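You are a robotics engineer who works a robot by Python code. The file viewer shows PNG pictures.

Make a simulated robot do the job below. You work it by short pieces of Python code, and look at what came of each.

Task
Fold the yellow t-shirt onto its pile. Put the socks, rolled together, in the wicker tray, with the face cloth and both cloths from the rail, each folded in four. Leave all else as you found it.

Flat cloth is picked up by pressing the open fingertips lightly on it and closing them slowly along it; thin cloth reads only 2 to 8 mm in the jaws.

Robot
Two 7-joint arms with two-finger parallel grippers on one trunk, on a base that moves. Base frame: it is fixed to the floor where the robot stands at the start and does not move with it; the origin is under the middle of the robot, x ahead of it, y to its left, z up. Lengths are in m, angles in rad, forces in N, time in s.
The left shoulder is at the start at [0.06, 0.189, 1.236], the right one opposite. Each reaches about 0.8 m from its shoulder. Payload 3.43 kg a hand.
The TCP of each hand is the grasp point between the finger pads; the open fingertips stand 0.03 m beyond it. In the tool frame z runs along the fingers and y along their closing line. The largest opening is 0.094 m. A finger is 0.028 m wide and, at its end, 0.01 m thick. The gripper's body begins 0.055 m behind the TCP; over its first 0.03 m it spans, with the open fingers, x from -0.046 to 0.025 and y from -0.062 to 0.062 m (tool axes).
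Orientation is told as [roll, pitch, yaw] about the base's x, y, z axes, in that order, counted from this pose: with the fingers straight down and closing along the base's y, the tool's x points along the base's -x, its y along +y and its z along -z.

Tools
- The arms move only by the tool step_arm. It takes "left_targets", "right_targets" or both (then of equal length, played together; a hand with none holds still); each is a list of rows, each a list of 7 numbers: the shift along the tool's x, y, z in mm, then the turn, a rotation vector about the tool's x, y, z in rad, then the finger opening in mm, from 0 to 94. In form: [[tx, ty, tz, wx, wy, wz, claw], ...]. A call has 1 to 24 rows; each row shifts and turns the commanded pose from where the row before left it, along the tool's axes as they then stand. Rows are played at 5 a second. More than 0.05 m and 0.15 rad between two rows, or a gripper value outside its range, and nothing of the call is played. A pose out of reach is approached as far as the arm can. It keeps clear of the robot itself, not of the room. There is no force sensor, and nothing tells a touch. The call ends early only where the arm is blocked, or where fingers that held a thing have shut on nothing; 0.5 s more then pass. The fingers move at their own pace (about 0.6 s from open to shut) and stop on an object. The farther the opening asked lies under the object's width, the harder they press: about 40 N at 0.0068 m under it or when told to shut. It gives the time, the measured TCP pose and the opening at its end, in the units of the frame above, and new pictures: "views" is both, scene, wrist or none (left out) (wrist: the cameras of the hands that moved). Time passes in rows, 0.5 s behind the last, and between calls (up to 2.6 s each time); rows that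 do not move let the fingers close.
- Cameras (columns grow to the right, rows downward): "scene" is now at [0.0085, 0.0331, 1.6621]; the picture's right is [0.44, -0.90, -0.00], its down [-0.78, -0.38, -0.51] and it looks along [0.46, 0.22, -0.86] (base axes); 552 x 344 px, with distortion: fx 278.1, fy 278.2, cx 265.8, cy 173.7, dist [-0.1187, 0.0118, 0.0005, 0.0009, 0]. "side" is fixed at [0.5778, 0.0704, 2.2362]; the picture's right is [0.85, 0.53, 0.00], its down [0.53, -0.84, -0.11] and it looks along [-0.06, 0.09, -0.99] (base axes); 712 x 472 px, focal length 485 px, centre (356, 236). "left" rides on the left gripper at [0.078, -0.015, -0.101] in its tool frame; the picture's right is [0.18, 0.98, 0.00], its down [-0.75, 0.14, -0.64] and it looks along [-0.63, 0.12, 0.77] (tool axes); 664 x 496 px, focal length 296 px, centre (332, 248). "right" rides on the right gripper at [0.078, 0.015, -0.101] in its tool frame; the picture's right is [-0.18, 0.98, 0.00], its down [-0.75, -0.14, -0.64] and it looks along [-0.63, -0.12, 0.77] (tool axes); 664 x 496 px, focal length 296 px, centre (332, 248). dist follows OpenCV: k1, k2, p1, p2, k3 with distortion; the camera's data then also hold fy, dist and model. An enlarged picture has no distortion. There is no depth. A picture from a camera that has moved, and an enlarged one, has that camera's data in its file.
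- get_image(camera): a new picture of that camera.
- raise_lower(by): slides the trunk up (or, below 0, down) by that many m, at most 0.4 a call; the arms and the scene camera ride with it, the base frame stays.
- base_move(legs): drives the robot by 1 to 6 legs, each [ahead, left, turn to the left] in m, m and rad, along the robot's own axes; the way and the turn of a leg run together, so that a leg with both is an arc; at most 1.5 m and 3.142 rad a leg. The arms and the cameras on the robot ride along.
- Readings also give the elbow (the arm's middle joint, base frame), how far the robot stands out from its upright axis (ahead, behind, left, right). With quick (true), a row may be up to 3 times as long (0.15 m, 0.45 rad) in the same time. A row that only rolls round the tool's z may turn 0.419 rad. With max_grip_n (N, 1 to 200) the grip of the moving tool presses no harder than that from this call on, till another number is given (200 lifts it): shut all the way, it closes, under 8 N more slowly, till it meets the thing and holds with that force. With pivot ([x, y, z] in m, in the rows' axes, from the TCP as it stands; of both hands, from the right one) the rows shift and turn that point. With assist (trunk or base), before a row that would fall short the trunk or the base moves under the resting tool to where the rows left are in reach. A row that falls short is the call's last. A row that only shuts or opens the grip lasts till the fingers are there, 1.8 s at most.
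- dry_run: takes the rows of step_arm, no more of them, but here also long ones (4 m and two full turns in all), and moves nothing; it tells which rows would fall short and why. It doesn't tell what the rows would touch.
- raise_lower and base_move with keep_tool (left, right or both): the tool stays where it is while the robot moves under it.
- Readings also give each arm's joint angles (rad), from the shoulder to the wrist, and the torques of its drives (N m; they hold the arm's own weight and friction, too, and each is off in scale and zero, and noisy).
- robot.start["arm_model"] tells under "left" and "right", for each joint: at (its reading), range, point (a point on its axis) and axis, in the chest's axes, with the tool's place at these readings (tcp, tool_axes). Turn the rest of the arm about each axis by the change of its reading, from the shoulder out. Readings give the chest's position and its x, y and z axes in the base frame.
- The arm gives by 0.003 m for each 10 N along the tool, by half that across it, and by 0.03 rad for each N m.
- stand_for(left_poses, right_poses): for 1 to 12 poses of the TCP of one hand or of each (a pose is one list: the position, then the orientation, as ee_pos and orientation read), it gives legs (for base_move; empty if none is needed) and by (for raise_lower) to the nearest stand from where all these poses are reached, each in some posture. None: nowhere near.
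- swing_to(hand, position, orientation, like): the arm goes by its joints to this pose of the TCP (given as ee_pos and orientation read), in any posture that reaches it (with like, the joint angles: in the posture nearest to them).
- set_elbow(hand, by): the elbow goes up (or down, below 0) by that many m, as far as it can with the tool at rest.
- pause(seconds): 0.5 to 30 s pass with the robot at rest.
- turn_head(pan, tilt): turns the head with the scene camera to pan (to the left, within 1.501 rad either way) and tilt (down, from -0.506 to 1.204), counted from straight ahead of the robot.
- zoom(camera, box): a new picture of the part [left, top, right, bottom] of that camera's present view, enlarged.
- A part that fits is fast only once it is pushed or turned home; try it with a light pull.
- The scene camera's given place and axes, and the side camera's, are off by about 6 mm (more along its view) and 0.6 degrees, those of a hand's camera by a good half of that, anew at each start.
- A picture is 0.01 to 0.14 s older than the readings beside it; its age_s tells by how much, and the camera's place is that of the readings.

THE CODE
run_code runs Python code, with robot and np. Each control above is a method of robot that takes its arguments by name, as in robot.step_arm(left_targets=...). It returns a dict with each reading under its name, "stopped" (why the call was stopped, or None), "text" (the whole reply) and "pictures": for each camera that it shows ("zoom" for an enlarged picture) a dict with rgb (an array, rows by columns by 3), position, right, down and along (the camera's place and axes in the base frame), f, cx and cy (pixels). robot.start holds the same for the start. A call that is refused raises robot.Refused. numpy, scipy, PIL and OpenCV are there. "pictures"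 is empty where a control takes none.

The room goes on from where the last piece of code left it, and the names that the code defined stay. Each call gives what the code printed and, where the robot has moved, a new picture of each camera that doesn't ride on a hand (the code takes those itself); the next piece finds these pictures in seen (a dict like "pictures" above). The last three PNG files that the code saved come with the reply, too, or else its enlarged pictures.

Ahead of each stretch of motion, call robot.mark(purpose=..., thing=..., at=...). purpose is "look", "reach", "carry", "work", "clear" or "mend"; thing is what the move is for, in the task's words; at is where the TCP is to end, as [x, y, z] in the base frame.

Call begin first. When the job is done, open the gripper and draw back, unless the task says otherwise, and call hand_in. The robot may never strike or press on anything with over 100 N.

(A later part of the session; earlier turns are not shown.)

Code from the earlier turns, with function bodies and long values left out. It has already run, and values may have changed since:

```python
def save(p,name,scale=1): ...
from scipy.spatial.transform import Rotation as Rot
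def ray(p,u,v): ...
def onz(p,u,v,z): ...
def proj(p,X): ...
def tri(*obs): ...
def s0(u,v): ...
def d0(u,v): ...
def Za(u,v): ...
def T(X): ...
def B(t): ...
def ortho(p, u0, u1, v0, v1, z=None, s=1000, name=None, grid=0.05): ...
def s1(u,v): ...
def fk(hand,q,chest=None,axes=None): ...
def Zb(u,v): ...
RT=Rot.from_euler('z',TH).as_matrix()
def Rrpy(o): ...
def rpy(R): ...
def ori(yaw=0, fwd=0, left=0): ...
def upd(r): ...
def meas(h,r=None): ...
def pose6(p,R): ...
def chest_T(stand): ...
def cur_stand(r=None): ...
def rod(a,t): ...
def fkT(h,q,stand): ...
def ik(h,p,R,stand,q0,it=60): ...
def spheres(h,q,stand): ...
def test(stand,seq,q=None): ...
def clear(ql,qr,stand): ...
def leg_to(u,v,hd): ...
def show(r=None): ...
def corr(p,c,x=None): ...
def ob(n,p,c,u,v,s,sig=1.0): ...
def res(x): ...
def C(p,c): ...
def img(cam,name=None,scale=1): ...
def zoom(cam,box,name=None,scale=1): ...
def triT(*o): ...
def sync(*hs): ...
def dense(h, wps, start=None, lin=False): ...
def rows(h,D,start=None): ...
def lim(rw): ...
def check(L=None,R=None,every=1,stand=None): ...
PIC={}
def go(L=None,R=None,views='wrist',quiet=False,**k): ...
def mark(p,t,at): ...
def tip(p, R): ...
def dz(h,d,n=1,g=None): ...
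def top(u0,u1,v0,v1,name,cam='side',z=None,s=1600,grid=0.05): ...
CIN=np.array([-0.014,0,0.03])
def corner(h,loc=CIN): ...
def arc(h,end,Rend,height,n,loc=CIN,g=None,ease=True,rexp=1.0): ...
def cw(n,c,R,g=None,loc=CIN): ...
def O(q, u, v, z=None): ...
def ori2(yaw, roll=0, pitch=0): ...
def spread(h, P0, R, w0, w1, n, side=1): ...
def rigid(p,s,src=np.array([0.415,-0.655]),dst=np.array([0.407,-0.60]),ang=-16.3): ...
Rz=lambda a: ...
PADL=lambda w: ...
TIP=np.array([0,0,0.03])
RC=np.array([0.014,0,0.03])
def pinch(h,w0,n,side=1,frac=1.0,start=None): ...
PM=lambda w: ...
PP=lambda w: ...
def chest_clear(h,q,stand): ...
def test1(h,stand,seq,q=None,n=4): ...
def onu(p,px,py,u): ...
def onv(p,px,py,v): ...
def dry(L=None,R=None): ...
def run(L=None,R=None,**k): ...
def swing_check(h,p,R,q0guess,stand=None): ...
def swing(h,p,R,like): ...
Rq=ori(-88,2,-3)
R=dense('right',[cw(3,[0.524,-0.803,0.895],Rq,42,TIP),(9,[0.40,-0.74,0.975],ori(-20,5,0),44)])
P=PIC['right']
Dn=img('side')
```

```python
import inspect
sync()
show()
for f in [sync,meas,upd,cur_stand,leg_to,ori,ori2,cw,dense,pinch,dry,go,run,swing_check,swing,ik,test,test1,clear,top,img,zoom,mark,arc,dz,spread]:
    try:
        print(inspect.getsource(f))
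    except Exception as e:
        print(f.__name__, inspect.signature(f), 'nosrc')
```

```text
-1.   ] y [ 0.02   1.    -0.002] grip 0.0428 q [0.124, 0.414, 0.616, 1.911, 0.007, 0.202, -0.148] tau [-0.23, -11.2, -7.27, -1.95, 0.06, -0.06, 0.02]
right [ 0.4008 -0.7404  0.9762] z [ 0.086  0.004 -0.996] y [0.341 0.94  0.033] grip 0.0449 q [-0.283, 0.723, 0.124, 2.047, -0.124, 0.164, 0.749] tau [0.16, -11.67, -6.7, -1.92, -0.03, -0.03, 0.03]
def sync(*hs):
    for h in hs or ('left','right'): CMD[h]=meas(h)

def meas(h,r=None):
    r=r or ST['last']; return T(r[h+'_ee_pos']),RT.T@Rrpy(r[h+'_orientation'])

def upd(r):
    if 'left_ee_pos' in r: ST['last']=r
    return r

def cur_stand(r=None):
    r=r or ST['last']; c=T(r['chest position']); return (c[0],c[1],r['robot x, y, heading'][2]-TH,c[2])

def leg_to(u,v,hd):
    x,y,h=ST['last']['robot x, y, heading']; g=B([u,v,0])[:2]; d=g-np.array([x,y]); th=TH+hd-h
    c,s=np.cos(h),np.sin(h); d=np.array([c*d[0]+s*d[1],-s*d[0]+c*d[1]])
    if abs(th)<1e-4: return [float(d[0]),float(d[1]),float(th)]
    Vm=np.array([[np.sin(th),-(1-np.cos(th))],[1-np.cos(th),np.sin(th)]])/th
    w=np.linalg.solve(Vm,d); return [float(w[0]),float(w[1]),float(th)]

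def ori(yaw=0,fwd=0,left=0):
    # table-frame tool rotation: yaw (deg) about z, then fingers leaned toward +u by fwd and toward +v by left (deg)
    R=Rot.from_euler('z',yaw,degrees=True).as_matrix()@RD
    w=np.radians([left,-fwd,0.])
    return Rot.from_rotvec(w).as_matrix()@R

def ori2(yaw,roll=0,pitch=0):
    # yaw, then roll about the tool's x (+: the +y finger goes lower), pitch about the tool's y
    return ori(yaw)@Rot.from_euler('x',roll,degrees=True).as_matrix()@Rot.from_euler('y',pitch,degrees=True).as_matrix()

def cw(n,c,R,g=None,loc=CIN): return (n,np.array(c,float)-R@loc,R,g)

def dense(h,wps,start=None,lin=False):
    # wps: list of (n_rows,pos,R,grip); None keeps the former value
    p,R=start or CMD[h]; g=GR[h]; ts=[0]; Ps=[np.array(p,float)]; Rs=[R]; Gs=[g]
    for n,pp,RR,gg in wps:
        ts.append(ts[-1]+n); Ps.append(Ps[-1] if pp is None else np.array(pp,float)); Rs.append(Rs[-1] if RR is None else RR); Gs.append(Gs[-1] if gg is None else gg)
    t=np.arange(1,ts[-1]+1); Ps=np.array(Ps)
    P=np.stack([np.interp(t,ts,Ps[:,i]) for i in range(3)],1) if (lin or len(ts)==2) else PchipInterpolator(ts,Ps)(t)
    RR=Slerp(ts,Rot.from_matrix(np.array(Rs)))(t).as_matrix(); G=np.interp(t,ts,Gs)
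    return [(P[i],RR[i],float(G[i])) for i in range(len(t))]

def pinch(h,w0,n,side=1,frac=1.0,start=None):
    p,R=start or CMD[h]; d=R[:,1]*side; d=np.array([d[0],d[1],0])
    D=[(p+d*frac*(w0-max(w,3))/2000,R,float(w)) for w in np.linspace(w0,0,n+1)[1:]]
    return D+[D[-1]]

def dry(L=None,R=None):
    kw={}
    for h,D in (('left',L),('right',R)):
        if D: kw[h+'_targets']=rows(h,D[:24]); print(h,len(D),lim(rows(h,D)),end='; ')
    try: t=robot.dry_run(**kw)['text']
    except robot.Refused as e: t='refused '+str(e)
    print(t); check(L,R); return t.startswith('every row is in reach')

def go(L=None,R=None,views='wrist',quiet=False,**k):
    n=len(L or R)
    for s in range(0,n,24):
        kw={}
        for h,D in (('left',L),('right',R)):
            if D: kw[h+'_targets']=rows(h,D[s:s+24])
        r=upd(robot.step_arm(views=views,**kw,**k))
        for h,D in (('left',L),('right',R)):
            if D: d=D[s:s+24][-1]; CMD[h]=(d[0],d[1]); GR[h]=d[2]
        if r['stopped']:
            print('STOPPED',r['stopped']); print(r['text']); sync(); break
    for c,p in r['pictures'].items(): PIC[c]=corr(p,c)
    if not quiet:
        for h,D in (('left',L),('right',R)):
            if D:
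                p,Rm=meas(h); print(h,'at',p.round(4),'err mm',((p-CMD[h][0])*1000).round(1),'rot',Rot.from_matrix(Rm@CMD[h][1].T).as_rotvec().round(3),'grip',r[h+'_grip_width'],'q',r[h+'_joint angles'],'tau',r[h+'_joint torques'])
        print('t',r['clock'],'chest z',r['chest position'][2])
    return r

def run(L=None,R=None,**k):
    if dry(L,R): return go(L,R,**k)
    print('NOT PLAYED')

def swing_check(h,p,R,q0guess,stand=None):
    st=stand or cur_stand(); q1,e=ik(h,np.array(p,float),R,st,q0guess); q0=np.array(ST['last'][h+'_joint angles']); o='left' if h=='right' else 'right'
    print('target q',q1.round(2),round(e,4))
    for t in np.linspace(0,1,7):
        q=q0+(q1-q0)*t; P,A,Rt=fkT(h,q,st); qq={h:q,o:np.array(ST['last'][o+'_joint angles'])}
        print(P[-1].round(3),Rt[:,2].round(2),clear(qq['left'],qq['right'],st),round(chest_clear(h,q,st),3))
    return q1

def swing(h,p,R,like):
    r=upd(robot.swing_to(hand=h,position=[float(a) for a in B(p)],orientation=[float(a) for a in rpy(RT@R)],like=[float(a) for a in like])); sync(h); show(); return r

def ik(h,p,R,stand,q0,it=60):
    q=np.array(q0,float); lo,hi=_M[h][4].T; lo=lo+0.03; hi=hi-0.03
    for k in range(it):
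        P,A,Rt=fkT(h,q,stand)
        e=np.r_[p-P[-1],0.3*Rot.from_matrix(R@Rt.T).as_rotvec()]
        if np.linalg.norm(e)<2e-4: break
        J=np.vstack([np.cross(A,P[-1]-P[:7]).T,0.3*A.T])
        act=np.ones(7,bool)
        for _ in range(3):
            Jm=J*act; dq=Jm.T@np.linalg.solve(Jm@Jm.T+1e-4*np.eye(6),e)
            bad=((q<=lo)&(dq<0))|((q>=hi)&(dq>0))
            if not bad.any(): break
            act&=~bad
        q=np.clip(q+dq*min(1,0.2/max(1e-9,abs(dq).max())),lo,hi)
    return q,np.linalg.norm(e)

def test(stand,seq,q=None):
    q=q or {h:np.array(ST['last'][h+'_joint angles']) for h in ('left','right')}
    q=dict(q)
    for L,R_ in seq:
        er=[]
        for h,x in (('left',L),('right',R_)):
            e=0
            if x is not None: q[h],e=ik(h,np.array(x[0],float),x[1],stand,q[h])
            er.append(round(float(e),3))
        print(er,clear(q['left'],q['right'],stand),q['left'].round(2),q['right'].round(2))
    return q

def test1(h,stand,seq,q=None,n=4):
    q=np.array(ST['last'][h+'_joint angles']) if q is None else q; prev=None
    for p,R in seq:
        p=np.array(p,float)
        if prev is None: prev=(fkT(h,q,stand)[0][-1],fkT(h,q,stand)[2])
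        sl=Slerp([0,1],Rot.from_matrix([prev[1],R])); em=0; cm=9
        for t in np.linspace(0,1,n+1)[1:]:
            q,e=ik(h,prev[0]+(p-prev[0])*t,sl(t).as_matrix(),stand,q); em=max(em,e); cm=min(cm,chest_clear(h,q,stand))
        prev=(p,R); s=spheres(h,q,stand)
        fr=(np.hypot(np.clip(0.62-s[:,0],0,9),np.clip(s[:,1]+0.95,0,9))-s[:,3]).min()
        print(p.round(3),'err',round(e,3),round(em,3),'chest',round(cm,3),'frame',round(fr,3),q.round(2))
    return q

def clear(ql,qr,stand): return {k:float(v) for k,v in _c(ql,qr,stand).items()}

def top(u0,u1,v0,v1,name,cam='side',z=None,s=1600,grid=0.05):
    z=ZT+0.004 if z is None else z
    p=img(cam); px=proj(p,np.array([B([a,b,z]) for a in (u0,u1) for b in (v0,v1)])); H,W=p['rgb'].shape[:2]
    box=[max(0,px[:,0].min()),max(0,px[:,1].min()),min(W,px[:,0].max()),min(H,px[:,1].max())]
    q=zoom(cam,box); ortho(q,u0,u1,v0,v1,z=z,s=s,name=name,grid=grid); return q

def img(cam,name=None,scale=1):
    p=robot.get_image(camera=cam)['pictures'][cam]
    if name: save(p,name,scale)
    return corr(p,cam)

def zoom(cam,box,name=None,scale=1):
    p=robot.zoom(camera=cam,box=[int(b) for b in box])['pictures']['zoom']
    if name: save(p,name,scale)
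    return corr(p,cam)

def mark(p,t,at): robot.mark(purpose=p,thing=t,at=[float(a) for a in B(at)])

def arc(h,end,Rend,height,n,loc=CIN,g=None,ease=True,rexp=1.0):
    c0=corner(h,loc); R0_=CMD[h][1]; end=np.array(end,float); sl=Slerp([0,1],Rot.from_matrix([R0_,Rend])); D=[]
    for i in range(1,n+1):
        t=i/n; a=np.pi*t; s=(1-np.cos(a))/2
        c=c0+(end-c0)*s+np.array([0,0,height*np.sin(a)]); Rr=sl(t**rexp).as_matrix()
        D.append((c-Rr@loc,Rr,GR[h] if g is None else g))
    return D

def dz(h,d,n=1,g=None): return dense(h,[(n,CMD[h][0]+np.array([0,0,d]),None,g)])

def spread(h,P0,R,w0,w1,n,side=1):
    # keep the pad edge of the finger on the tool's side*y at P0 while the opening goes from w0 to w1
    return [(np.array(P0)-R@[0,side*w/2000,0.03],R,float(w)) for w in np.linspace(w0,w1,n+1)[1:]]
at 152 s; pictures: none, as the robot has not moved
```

```python
q=top(0.36,0.88,-0.25,0.60,'a.png',s=1300)
img('side','b.png',1.5)
print(robot.start['arm_model']['left'])
print(TIP,RC,CIN,PM(30),PP(30),PADL(30))
```

```text
{'at': [0.20595, 0.41277, 0.74683, 1.77221, 0.00122, 0.21712, -0.21014], 'range': [[-2.25147, 2.25147], [-0.31416, 2.70526], [-0.45379, 1.65806], [0.03491, 2.56563], [-2.86234, 2.86234], [-2.00713, 0.95993], [-3.00197, 3.00197]], 'point': [[0.0583, 0.1881, -0.0994], [0.0582, 0.1881, 0.0006], [0.1203, 0.201, 0.1461], [0.2763, 0.2336, 0.1781], [0.3273, 0.2443, 0.1007], [0.365, 0.2522, -0.0791], [0.3646, 0.2521, -0.1491]], 'axis': [[-0.0015, -0.0006, 1.0], [-0.2045, 0.9789, 0.0003], [-0.2045, 0.9789, 0.0003], [-0.2045, 0.9789, 0.0003], [-0.2052, -0.0432, 0.9778], [-0.2056, 0.9786, 0.0001], [0.0058, 0.0012, 1.0]], 'slides': [False, False, False, False, False, False, False], 'tcp': [0.3638, 0.252, -0.2841], 'tool_axes': [[-1.0, 0.0031, 0.0058],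 [0.003, 1.0, -0.0012], [-0.0058, -0.0012, -1.0]]}
[0.   0.   0.03] [0.014 0.    0.03 ] [-0.014  0.     0.03 ] [ 0.    -0.015  0.03 ] [0.    0.015 0.03 ] [0.    0.015 0.03 ]
at 152 s; pictures: a.png, b.png
```

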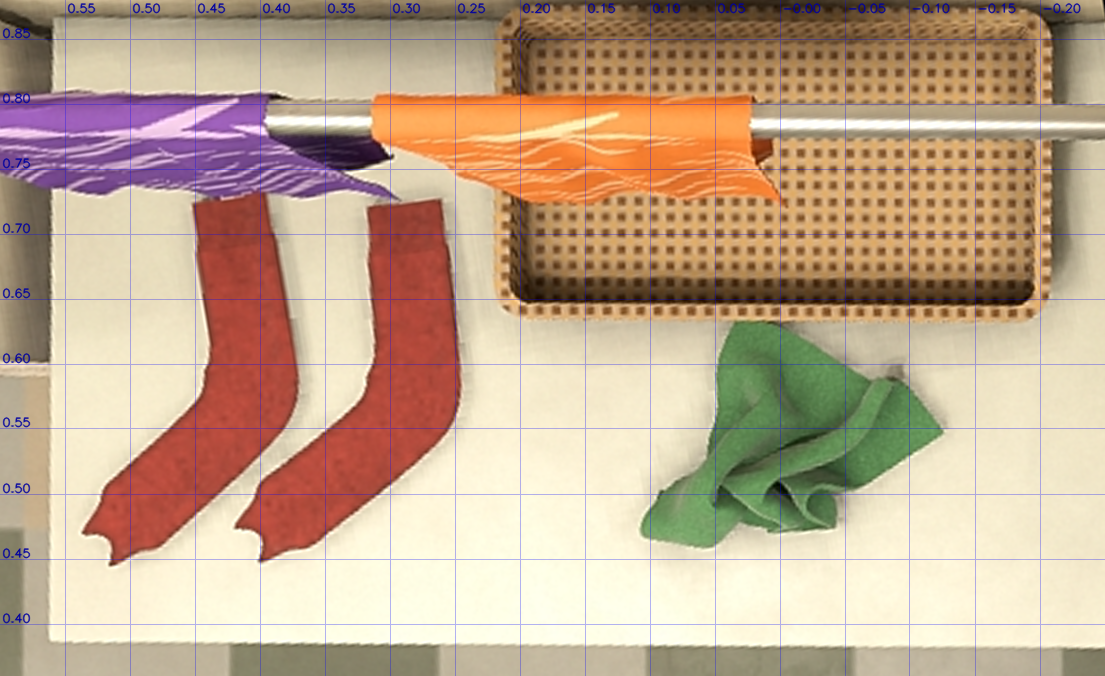

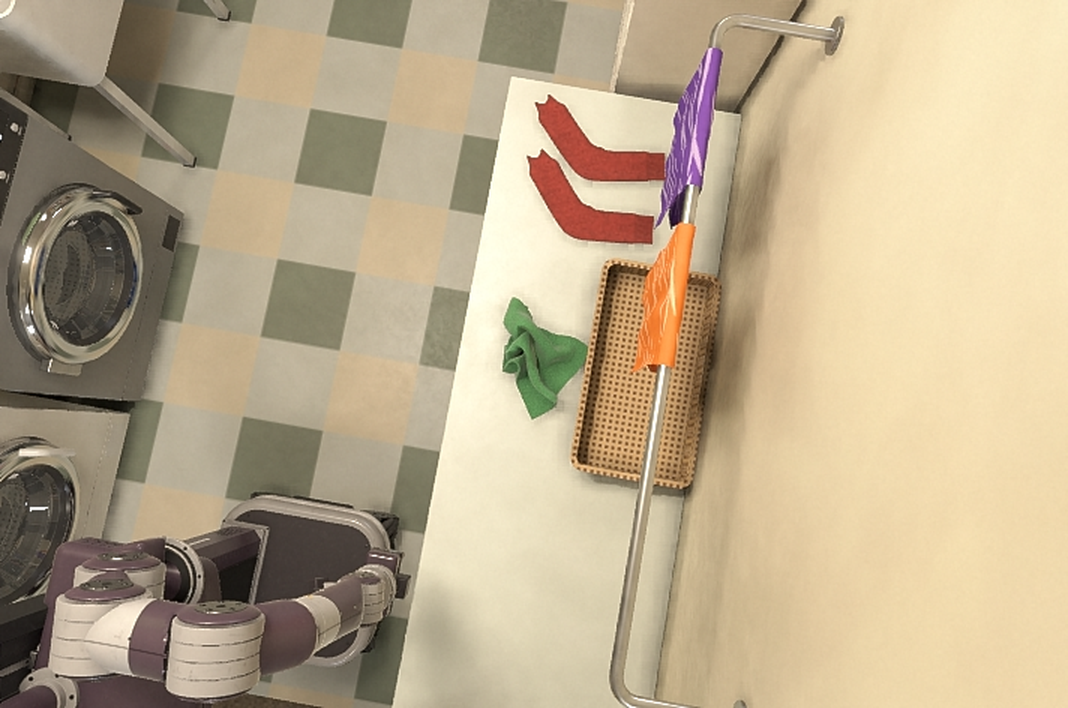

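```python
p=img('side')
c=proj(p,np.array([B([0.48,0.45,0.8])]))[0]
zoom('side',[c[0]-40,c[1]-35,c[0]+40,c[1]+35],'a.png',1.5)
s=img('scene','c.png',2)
c=proj(s,np.array([B([0.55,0.35,0.8])]))[0]; print(c)
zoom('scene',[max(0,c[0]-55),max(0,c[1]-45),c[0]+55,c[1]+45],'b.png',1.5)
```

```text
[ 24.8852 173.3181]
at 152 s; pictures: a.png, c.png, b.png
```

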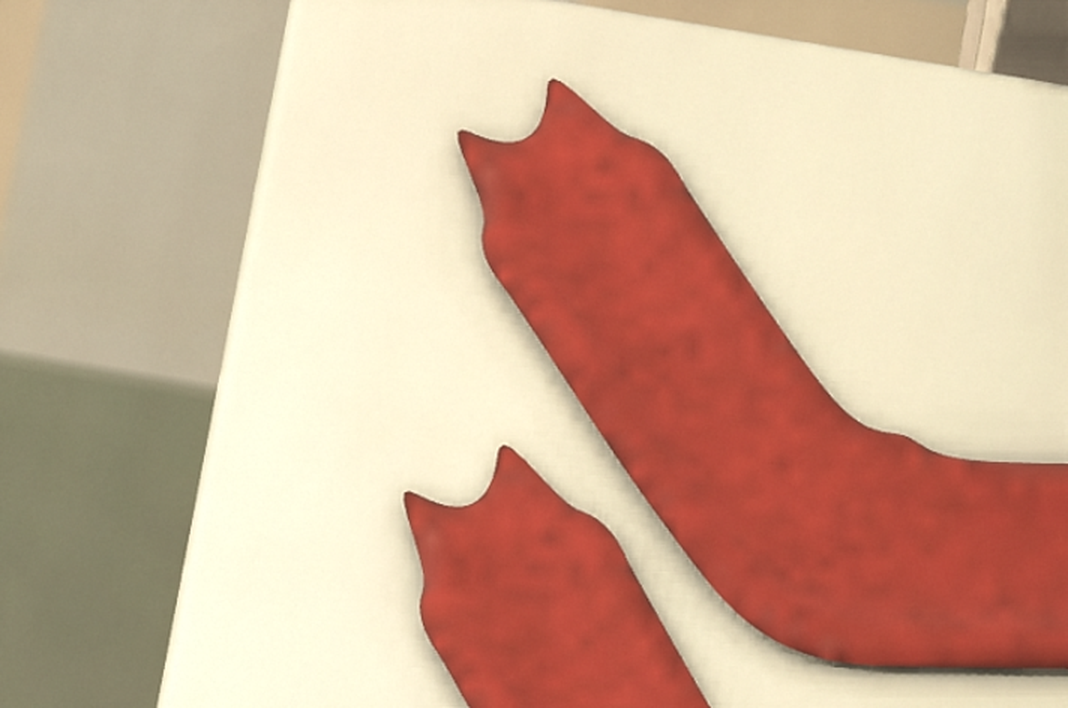

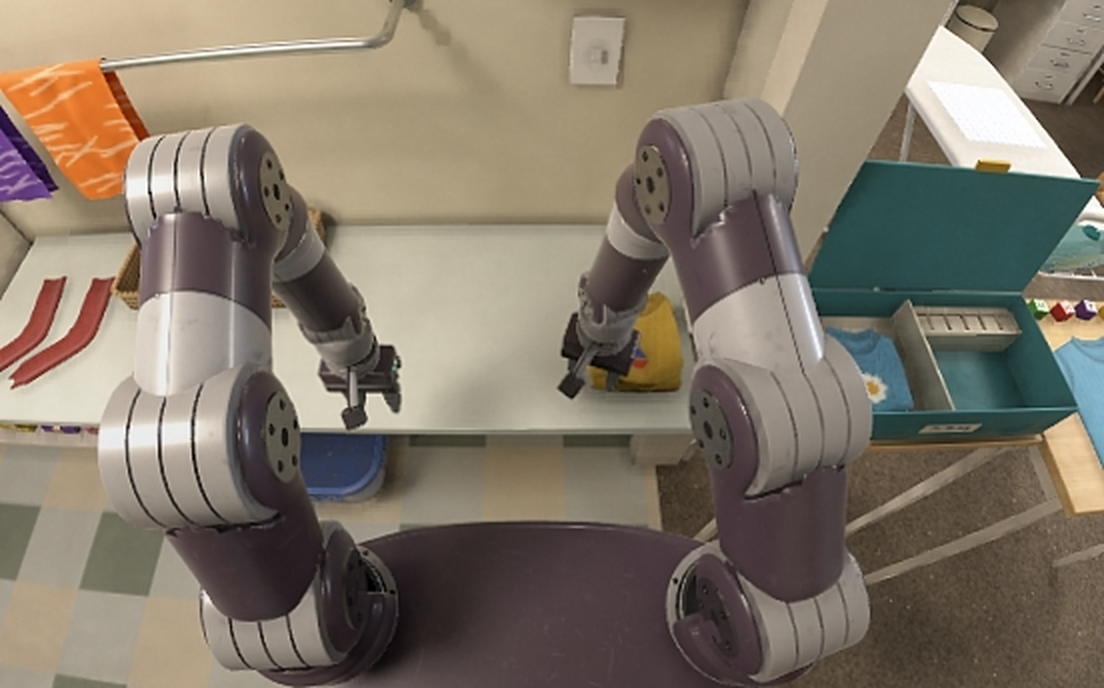

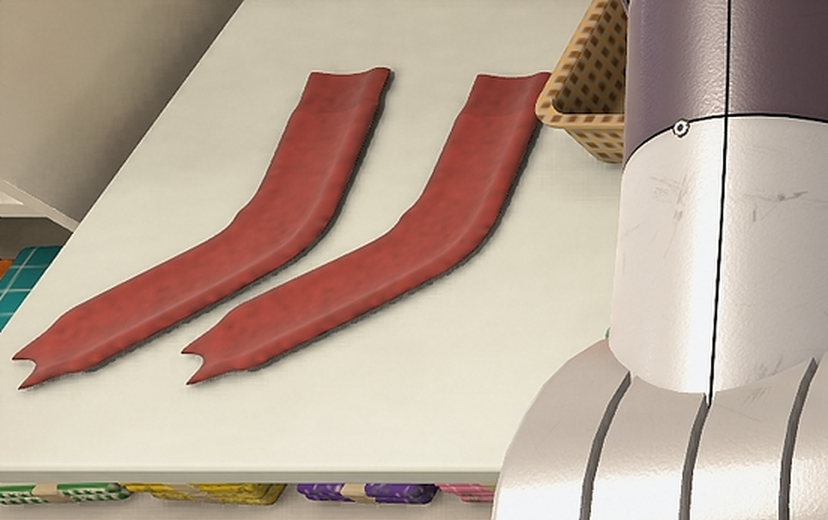

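```python
img('left','a.png',1.5)
s=img('scene')
c=proj(s,np.array([B(meas('left')[0])]))[0]
zoom('scene',[c[0]-35,c[1]-35,c[0]+35,c[1]+35],'b.png',1.3)
def Rw(roll,pitch=0,yaw=0):
    # winder: fingers along +v (yawed toward +u by yaw, raised by pitch); roll 0: closing along u, camera up
    R=np.array([[0,1,0],[0,0,1],[1,0,0]],float)
    R=Rot.from_euler('z',-yaw,degrees=True).as_matrix()@Rot.from_euler('x',pitch,degrees=True).as_matrix()@R
    return R@Rot.from_euler('z',roll,degrees=True).as_matrix()
print(np.linalg.det(Rw(0)))
for st in [(0.06,0.30,0,1.2365),(0.06,0.36,0,1.2365)]:
    print(st)
    seq=[(([0.45,0.42,0.9],ori(-70)),([0.55,0.25,0.9],ori(45))),
         (([0.485,0.38,0.83],ori(-139.5)),([0.66,0.285,0.83],ori(94))),
         (([0.482,0.50,0.87],ori(-137.5)),([0.662,0.412,0.87],ori(98)))]
    q=test(st,seq)
```

```text
1.0
(0.06, 0.3, 0, 1.2365)
[0.0, 0.0] {'arms': 0.074, 'rail': 0.174, 'wall': 0.248, 'frame': 1.092} [-0.2   0.69  0.63  1.68  0.01  0.15 -1.02] [-0.31  1.16  0.    1.53 -0.    0.45 -0.47]
[0.0, 0.013] {'arms': 0.052, 'rail': 0.193, 'wall': 0.145, 'frame': 1.092} [-0.29  1.    0.55  1.39  0.    0.21 -2.15] [-0.31  1.77 -0.16  0.58 -0.    0.93 -1.33]
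[0.0, 0.047] {'arms': 0.04, 'rail': 0.18, 'wall': 0.171, 'frame': 1.113} [ 0.03  0.83  0.59  1.53  0.    0.19 -2.44] [-0.51  1.68 -0.16  0.6   0.    0.93 -1.2 ]
(0.06, 0.36, 0, 1.2365)
[0.0, 0.0] {'arms': 0.072, 'rail': 0.17, 'wall': 0.248, 'frame': 1.111} [-0.37  0.72  0.6   1.62  0.01  0.2  -0.86] [-0.18  1.12  0.02  1.6  -0.    0.4  -0.6 ]
[0.0, 0.002] {'arms': 0.041, 'rail': 0.186, 'wall': 0.135, 'frame': 1.119} [-0.43  1.04  0.52  1.31  0.    0.28 -2.01] [-0.21  1.79 -0.21  0.64 -0.    0.93 -1.43]
[0.0, 0.027] {'arms': 0.046, 'rail': 0.169, 'wall': 0.156, 'frame': 1.168} [-0.13  0.83  0.59  1.52  0.    0.2  -2.27] [-0.42  1.65 -0.13  0.65 -0.    0.93 -1.29]
at 152 s; pictures: a.png, b.png
```

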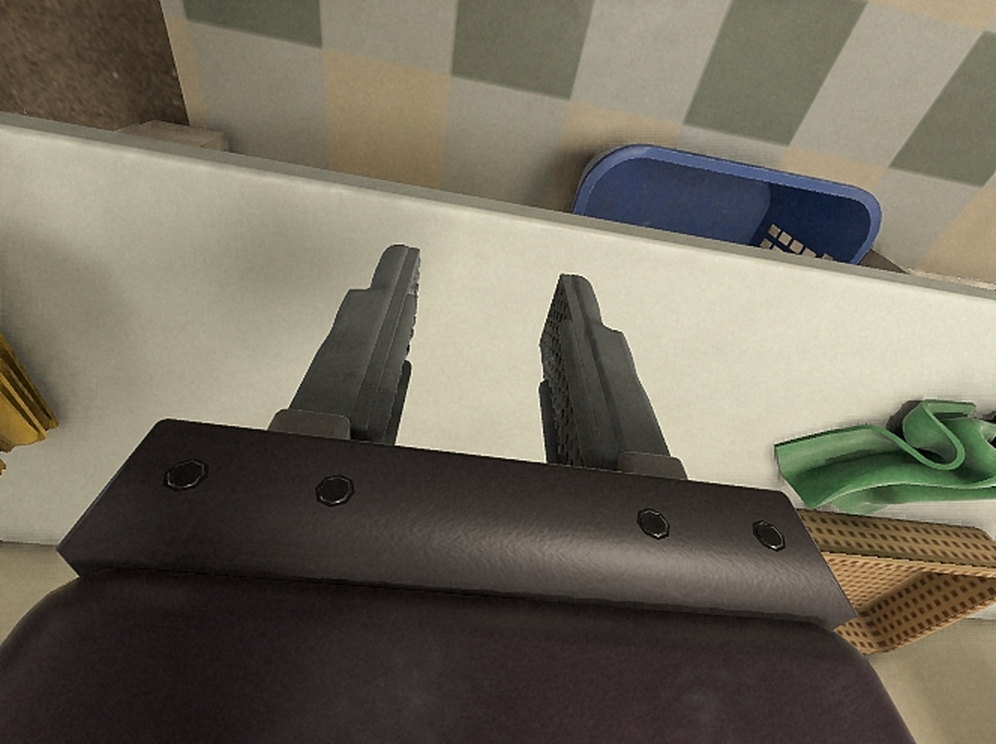

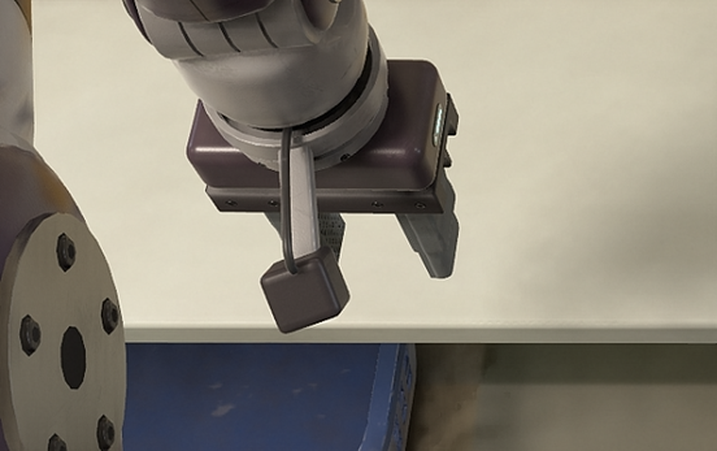

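```python
pl=img('left'); pL,RL=meas('left')
def tool_pt(pic,px,py,pose,x=0.014):
    d=pic['along']+ (px-pic['cx'])/pic['f']*np.array(pic['right'])+(py-pic['cy'])/pic['f']*np.array(pic['down'])
    o=pose[1].T@(T(pic['position'])-pose[0]); d=pose[1].T@(RT.T@d)
    return o+d*(x-o[0])/d[0]
for n,(a,b) in dict(tipin=(420,250),tipout=(385,247),step0=(370,289),step1=(346,291),mid=(322,350),base=(288,408),inb=(383,440)).items():
    print(n,(tool_pt(pl,a/1.5,b/1.5,(pL,RL))*1000).round(1))
for st in [(0.10,0.36,0,1.2365),(0.12,0.40,0,1.2365)]:
    print(st)
    seq=[(([0.45,0.42,0.9],ori(-70)),([0.55,0.25,0.9],ori(45))),
         (([0.485,0.38,0.83],ori(-139.5)),([0.66,0.285,0.83],ori(94))),
         (([0.482,0.50,0.87],ori(-137.5)),([0.662,0.412,0.87],ori(98)))]
    q=test(st,seq)
    seq=[(([0.482,0.50,0.85],ori(-137.5)),([0.6,0.3,0.92],ori(90,0,45))),
         (([0.52,0.50,1.0],ori(-110)),([0.55,0.28,0.94],ori(90,0,90)))]
    q=test(st,seq,q)
    print(ori(90,0,90).round(2))
```

```text
tipin [ 14.  -22.6  28.7]
tipout [ 14.  -32.9  26.7]
step0 [ 14.  -31.9   1.6]
step1 [ 14.  -37.2  -1.1]
mid [ 14.  -36.  -25.4]
base [ 14.  -36.8 -42.9]
inb [ 14.  -19.  -47.6]
(0.1, 0.36, 0, 1.2365)
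[0.0, 0.0] {'arms': 0.062, 'rail': 0.149, 'wall': 0.248, 'frame': 1.11} [-0.41  0.65  0.66  1.74  0.01  0.1  -0.82] [-0.2   1.04  0.08  1.76 -0.    0.27 -0.58]
[0.0, 0.0] {'arms': 0.02, 'rail': 0.138, 'wall': 0.134, 'frame': 1.119} [-0.48  0.97  0.57  1.44  0.01  0.16 -1.97] [-0.22  1.55 -0.11  1.04 -0.    0.66 -1.42]
[0.0, 0.001] {'arms': 0.062, 'rail': 0.149, 'wall': 0.133, 'frame': 1.152} [-0.15  0.77  0.64  1.66  0.    0.07 -2.25] [-0.45  1.66 -0.21  0.77  0.    0.93 -1.26]
[0.0, 0.0] {'arms': 0.131, 'rail': 0.128, 'wall': 0.193, 'frame': 1.038} [-0.15  0.83  0.65  1.61  0.01  0.05 -2.26] [ 0.03  1.22  0.06  1.49  1.19  0.86 -2.64]
[0.0, 0.197] {'arms': 0.162, 'rail': 0.147, 'wall': 0.251, 'frame': 1.021} [-0.13  0.49  0.47  1.77  0.    0.41 -1.79] [ 0.09  1.24 -0.11  1.89  1.47  0.93 -2.97]
[[-0. -1.  0.]
 [-0.  0.  1.]
 [-1.  0. -0.]]
(0.12, 0.4, 0, 1.2365)
[0.0, 0.0] {'arms': 0.066, 'rail': 0.135, 'wall': 0.248, 'frame': 1.119} [-0.55  0.65  0.66  1.73  0.01  0.1  -0.68] [-0.11  0.99  0.12  1.85 -0.    0.19 -0.68]
[0.0, 0.0] {'arms': 0.015, 'rail': 0.116, 'wall': 0.134, 'frame': 1.121} [-0.6   0.98  0.57  1.43  0.01  0.17 -1.85] [-0.15  1.45 -0.05  1.21 -0.    0.53 -1.49]
[0.0, 0.0] {'arms': 0.038, 'rail': 0.12, 'wall': 0.133, 'frame': 1.182} [-0.28  0.75  0.67  1.69  0.01  0.04 -2.12] [-0.39  1.47 -0.13  1.09 -0.    0.72 -1.32]
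[0.0, 0.0] {'arms': 0.131, 'rail': 0.117, 'wall': 0.193, 'frame': 1.047} [-0.28  0.81  0.67  1.63  0.02  0.02 -2.14] [ 0.13  1.16  0.14  1.53  1.15  0.87 -2.72]
[0.0, 0.2] {'arms': 0.166, 'rail': 0.14, 'wall': 0.258, 'frame': 1.022} [-0.25  0.48  0.47  1.82  0.    0.38 -1.67] [ 0.22  1.23 -0.11  1.95  1.33  0.93 -2.97]
[[-0. -1.  0.]
 [-0.  0.  1.]
 [-1.  0. -0.]]
at 152 s; pictures: none, as the robot has not moved
```

```python
PSI=40.5
def axes(psi):
    a=np.array([np.cos(np.radians(psi)),np.sin(np.radians(psi)),0]); g=np.array([-a[1],a[0],0]); return a,g
A_,G_=axes(PSI); Z_=np.array([0,0,1.])
def Rwind(roll,pitch=0,psi=None):
    a,g=axes(PSI if psi is None else psi)
    R=np.stack([-Z_,g,a],1)   # camera down at roll 0
    R=Rot.from_rotvec(-g*np.radians(pitch)).as_matrix()@R
    return R@Rot.from_euler('z',roll,degrees=True).as_matrix()
def Rguide(lean,tilt=0,psi=None):
    a,g=axes(PSI if psi is None else psi)
    R=np.stack([a,-g,-Z_],1)  # camera toward +a
    return Rot.from_rotvec(-a*np.radians(lean)).as_matrix()@Rot.from_rotvec(g*np.radians(tilt)).as_matrix()@R
print(np.linalg.det(Rwind(0)),Rwind(0,10)[:,2],np.linalg.det(Rguide(0)),Rguide(40)[:,2],Rguide(0,20)[:,2],abs(Rguide(0)-ori(-139.5)).max())
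W=np.array([0.55,0.42,0.95])
for st in [(0.11,0.38,0,1.2365)]:
    print(st)
    for pitch in (0,15):
      for roll,j7 in ((-170,2.9),(0,0),(170,-2.9)):
        q,e=ik('right',W,Rwind(roll,pitch),st,[0.3,0.9,0.3,2,0,-1.4,j7]); print(pitch,roll,round(e,4),q.round(2),round(chest_clear('right',q,st),3))
    q=test1('left',st,[([0.482,0.50,0.85],Rguide(0)),([0.55,0.46,1.0],Rguide(10)),(W+0.03*A_+0.27*Z_,Rguide(30)),(W+0.03*A_+0.27*Z_,Rguide(30,20)),(W+0.03*A_+0.1*Z_+0.1*G_,Rguide(45,20)),(W+0.03*A_+0.03*Z_+0.1*G_,Rguide(90,0))],q=np.array([-0.15,0.77,0.64,1.66,0,0.07,-2.25]))
```

```text
1.0 [0.7489 0.6396 0.1736] 1.0 [ 0.4175 -0.4888 -0.766 ] [-0.2601 -0.2221 -0.9397] 1.1102230246251565e-16
(0.11, 0.38, 0, 1.2365)
0 -170 0.0476 [-0.27  1.63 -0.16  2.14 -0.55 -1.98  2.97] 0.071
0 0 0.0001 [-0.4   1.3   0.46  1.73 -0.32 -1.89 -0.11] 0.068
0 170 0.0812 [-0.26  0.91  1.63  0.31 -0.59 -1.33 -2.97] 0.019
15 -170 0.0656 [-0.24  1.44  0.37  1.62 -0.65 -1.98  2.97] 0.097
15 0 0.0001 [-0.41  1.2   1.04  1.03 -0.31 -1.95 -0.04] 0.041
15 170 0.1007 [-0.61  1.2   1.04  1.04  0.07 -1.98 -2.97] 0.009
[0.482 0.5   0.85 ] err 0.0 0.0 chest 0.153 frame 1.385 [-0.21  0.83  0.66  1.63  0.02  0.03 -2.24]
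[0.55 0.46 1.  ] err 0.0 0.0 chest 0.158 frame 1.351 [-0.22  0.43  0.62  1.66  0.34  0.32 -2.53]
[0.573 0.439 1.22 ] err 0.0 0.0 chest 0.196 frame 1.351 [-0.15 -0.01  0.46  1.72  0.59  0.64 -2.71]
[0.573 0.439 1.22 ] err 0.017 0.017 chest 0.239 frame 1.36 [-0.04  0.43 -0.1   1.92  0.78  0.93 -2.97]
[0.508 0.516 1.05 ] err 0.105 0.105 chest 0.194 frame 1.405 [ 0.07 -0.28  1.63  0.93  0.76  0.93 -2.97]
[0.508 0.516 0.98 ] err 0.305 0.305 chest 0.194 frame 1.399 [ 0.08 -0.28  1.63  0.9   1.12  0.75 -2.97]
at 152 s; pictures: none, as the robot has not moved
```

```python
PSI=90.
A_,G_=axes(PSI)
W=np.array([0.55,0.42,0.95])
for st in [(0.11,0.38,0,1.2365)]:
    print(st)
    for pitch in (0,15):
      for j5 in (-1.5,1.5):
        q,e=ik('right',W,Rwind(-25,pitch),st,[0.0,1.2,0.3,1.5,j5,-1.5,0]); print(pitch,round(e,4),q.round(2),round(chest_clear('right',q,st),3))
    q=test1('left',st,[([0.482,0.50,0.85],ori(-137.5)),([0.53,0.46,1.0],Rguide(10)),([0.55,0.40,1.22],Rguide(35)),([0.55,0.42,1.22],Rguide(35,20)),([0.50,0.46,1.08],Rguide(25,20)),([0.48,0.45,0.98],Rguide(10,0)),([0.55,0.466,0.97],Rguide(0,0))],q=np.array([-0.15,0.77,0.64,1.66,0,0.07,-2.25]))
```

```text
(0.11, 0.38, 0, 1.2365)
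0 0.0 [-0.06  1.39  0.31  1.31 -1.51 -1.56 -0.29] 0.132
0 0.0 [-0.06  1.1   1.08  0.59 -1.51 -1.55 -0.06] 0.096
15 0.0002 [-0.08  1.59  0.26  1.12 -1.44 -1.81 -0.26] 0.108
15 0.0001 [-0.08  1.38  1.1   0.18 -1.38 -1.76  0.06] 0.057
[0.482 0.5   0.85 ] err 0.0 0.0 chest 0.152 frame 1.386 [-0.21  0.83  0.66  1.63  0.02  0.03 -2.21]
[0.53 0.46 1.  ] err 0.0 0.0 chest 0.143 frame 1.368 [-0.32  0.45  0.5   1.84 -0.29  0.19 -0.97]
[0.55 0.4  1.22] err 0.0 0.0 chest 0.147 frame 1.309 [-0.57 -0.09  0.5   1.83 -0.73  0.48 -0.42]
[0.55 0.42 1.22] err 0.0 0.0 chest 0.18 frame 1.347 [-0.28 -0.22  0.58  1.92  0.78  0.26 -2.1 ]
[0.5  0.46 1.08] err 0.0 0.0 chest 0.114 frame 1.391 [-0.15 -0.28  1.08  1.85  1.52  0.28 -2.94]
[0.48 0.45 0.98] err 0.0 0.0 chest 0.1 frame 1.362 [-0.4   0.49  0.45  2.05  1.54 -0.07 -2.71]
[0.55  0.466 0.97 ] err 0.055 0.055 chest 0.119 frame 1.38 [-0.27  1.01 -0.27  2.27  1.67 -0.01 -2.97]
at 152 s; pictures: none, as the robot has not moved
```

```python
mark('reach','socks',[0.47,0.60,0.97])
r=upd(robot.base_move(legs=[leg_to(0.11,0.38,0)])); sync()
print(r['stopped'],np.round(cur_stand(),4)); show()
q=top(0.38,0.80,0.18,0.60,'a.png',s=2000)
img('scene','b.png',2)
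```

```text
None [0.1133 0.3738 0.0074 1.2365]
t 157.0 stopped None stand [0.1133 0.3738 0.0074 1.2365]
left [0.4742 0.6015 0.9698] z [-0.002 -0.004 -1.   ] y [ 0.01   1.    -0.004] grip 0.0428 q [0.122, 0.412, 0.616, 1.913, 0.007, 0.201, -0.147] tau [-0.47, -11.41, -7.07, -1.67, 0.04, -0.03, 0.07]
right [0.524  0.2838 0.9763] z [ 0.084  0.003 -0.996] y [0.333 0.942 0.031] grip 0.0449 q [-0.279, 0.723, 0.124, 2.051, -0.119, 0.162, 0.744] tau [-0.07, -12.28, -6.4, -1.64, -0.04, -0.09, 0.03]
at 157 s; pictures: scene, side, a.png, b.png
```

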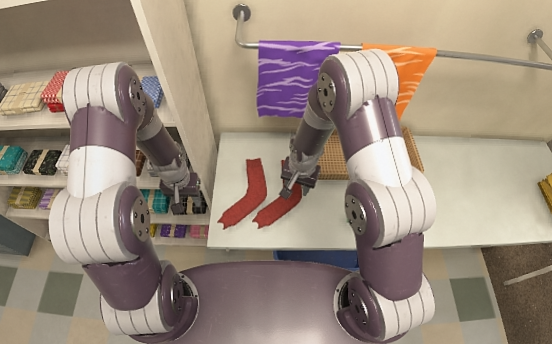

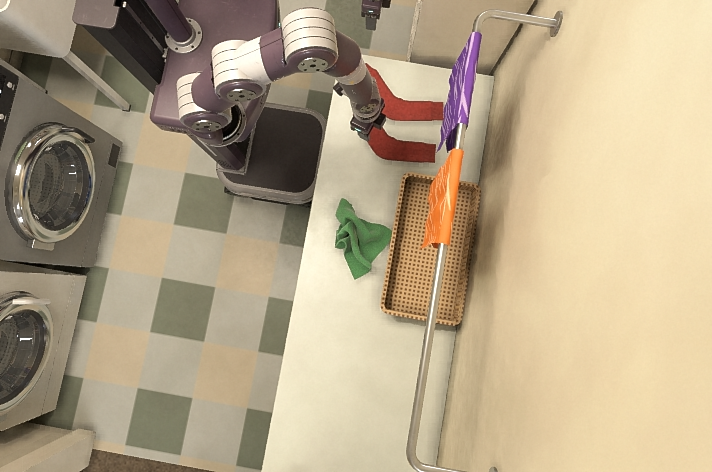

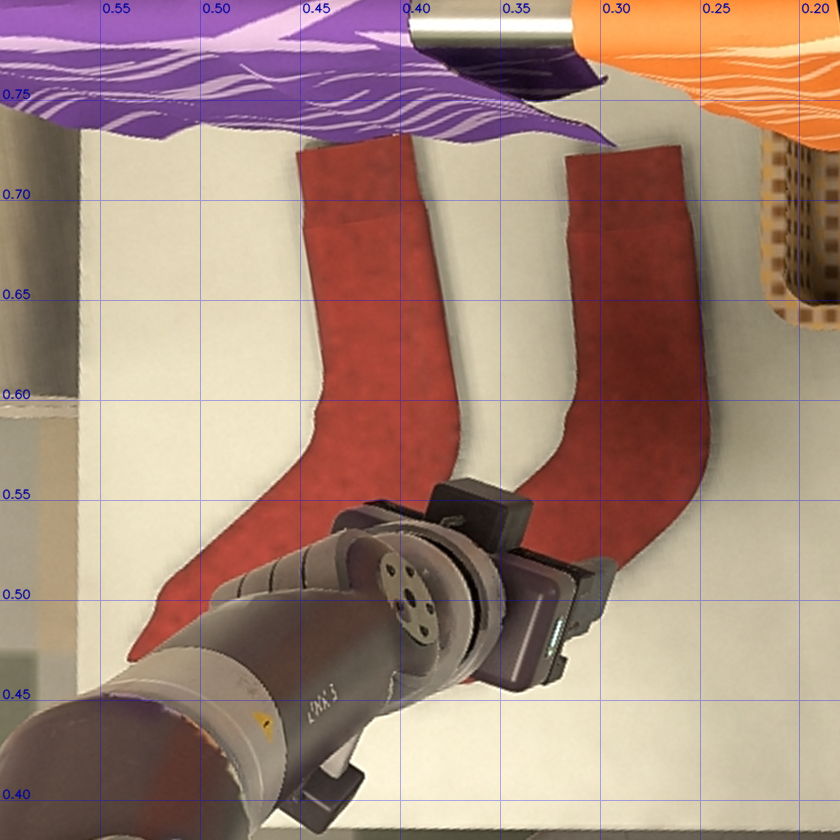

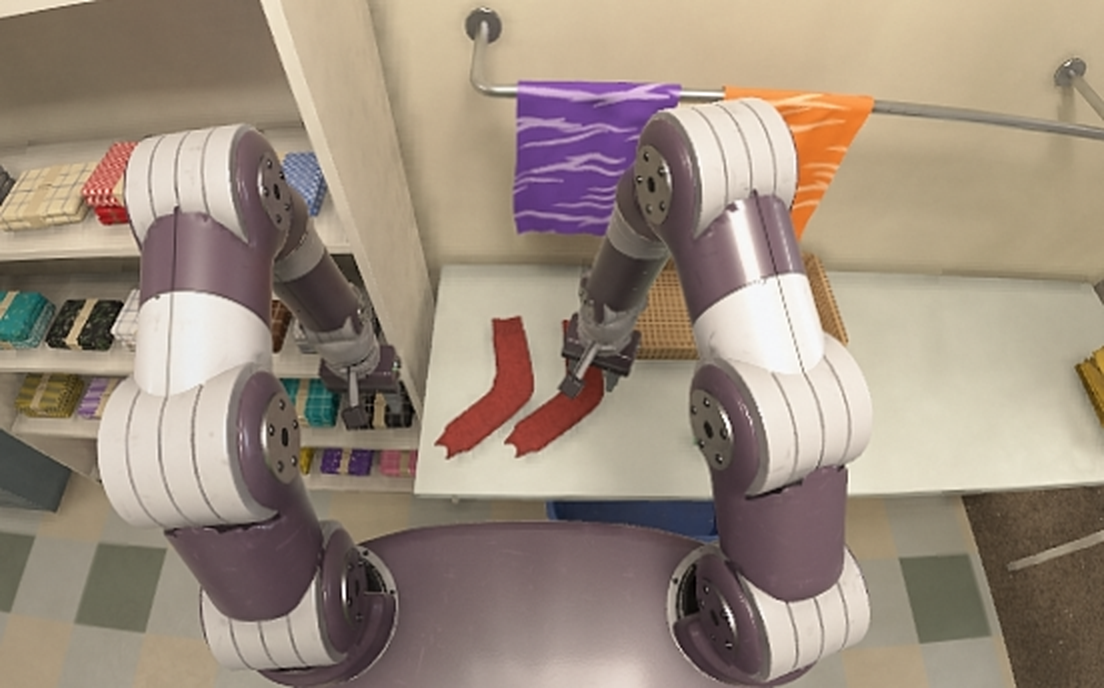

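```python
RLs=ori(-139.5); RRs=ori(94)
pLs=np.array([0.485,0.381,0.83]); pRs=np.array([0.662,0.2835,0.83])
mark('reach','socks',pLs)
L=dense('left',[(10,[0.478,0.47,0.915],ori(-80),42),(8,pLs+[0,0,0.018],RLs,40)])
R=dense('right',[(10,[0.635,0.28,0.915],ori(60),42),(8,pRs+[0,0,0.018],RRs,40)])
r=run(L,R)
ortho(PIC['left'],0.42,0.60,0.28,0.46,z=0.806,s=4000,name='a.png',grid=0.02)
save(PIC['left'],'b.png',1.4); save(PIC['right'],'c.png',1.4)
```

```text
left 18 (14.7, 0.139); right 18 (15.9, 0.139); every row is in reach
model: err 0.0002 {'arms': (0.021, 17), 'rail': (0.101, 9), 'wall': (0.132, 16), 'frame': (1.12, 15)} [-0.53  0.89  0.62  1.47  0.01  0.17 -1.92] [-0.19  1.43 -0.07  1.19 -0.    0.59 -1.44]
left at [0.4849 0.3805 0.848 ] err mm [-0.1 -0.5  0. ] rot [0.005 0.004 0.001] grip 0.0398 q [-0.529, 0.899, 0.576, 1.513, -0.019, 0.155, -1.894] tau [0.18, -14.86, -6.83, -1.51, -0.08, -0.09, 0.03]
right at [0.6618 0.2831 0.8478] err mm [-0.2 -0.4 -0.2] rot [-0.002  0.004 -0.   ] grip 0.0419 q [-0.199, 1.407, -0.03, 1.175, -0.003, 0.593, -1.433] tau [-0.47, -16.33, -8.75, -3.27, -0.05, 0.05, 0.04]
t 161.7 chest z 1.2366
at 162 s; pictures: scene, side, a.png, b.png, c.png
```

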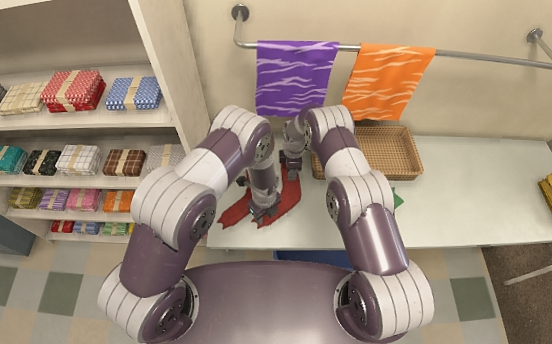

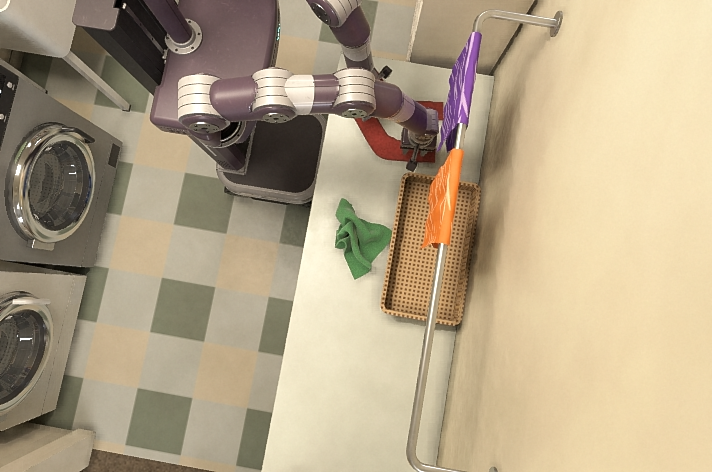

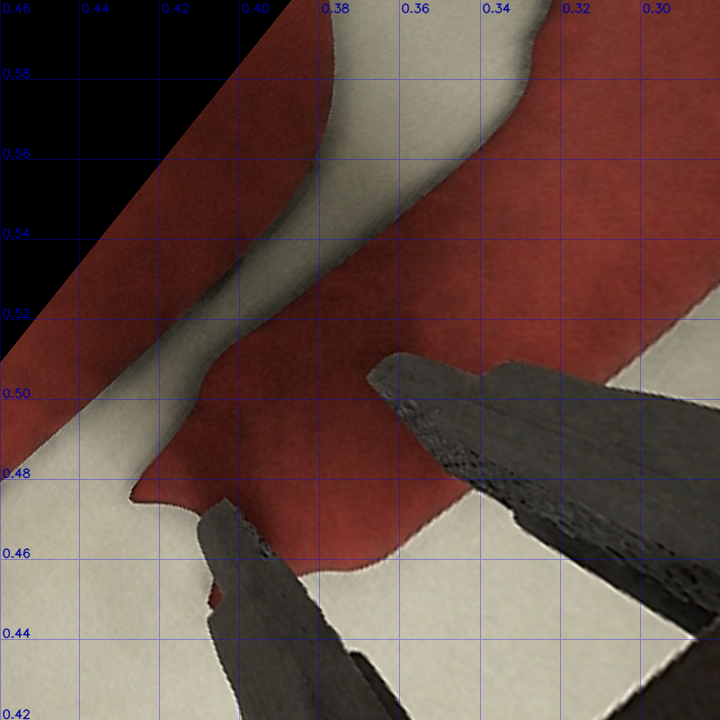

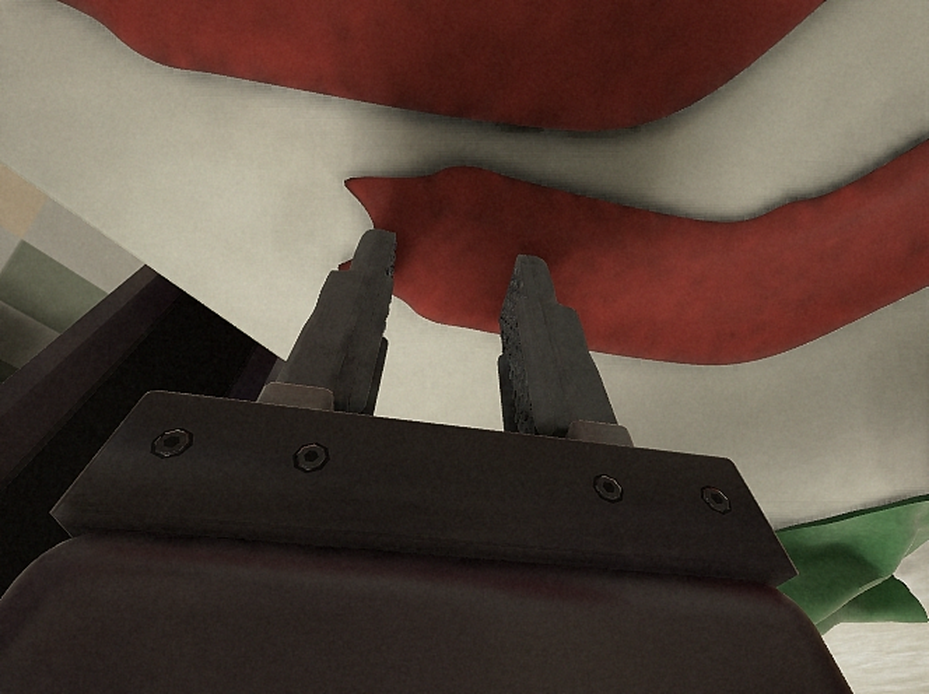

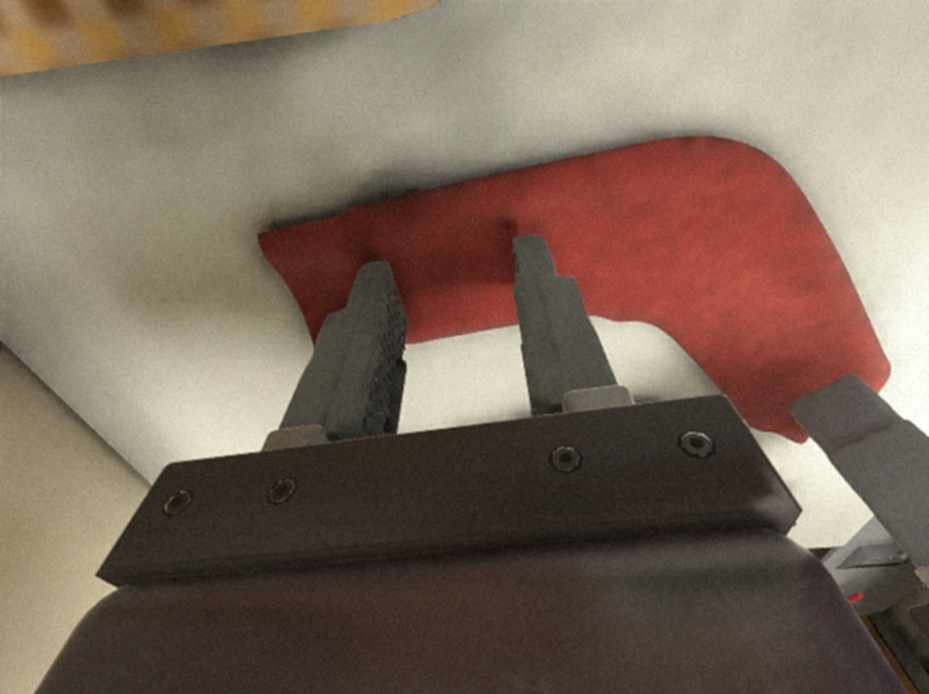

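```python
ortho(PIC['right'],0.52,0.76,0.20,0.48,z=0.806,s=3200,name='a.png',grid=0.02)
ortho(PIC['left'],0.40,0.64,0.22,0.58,z=0.806,s=2800,name='b.png',grid=0.02)
```

```text
at 162 s; pictures: a.png, b.png
```

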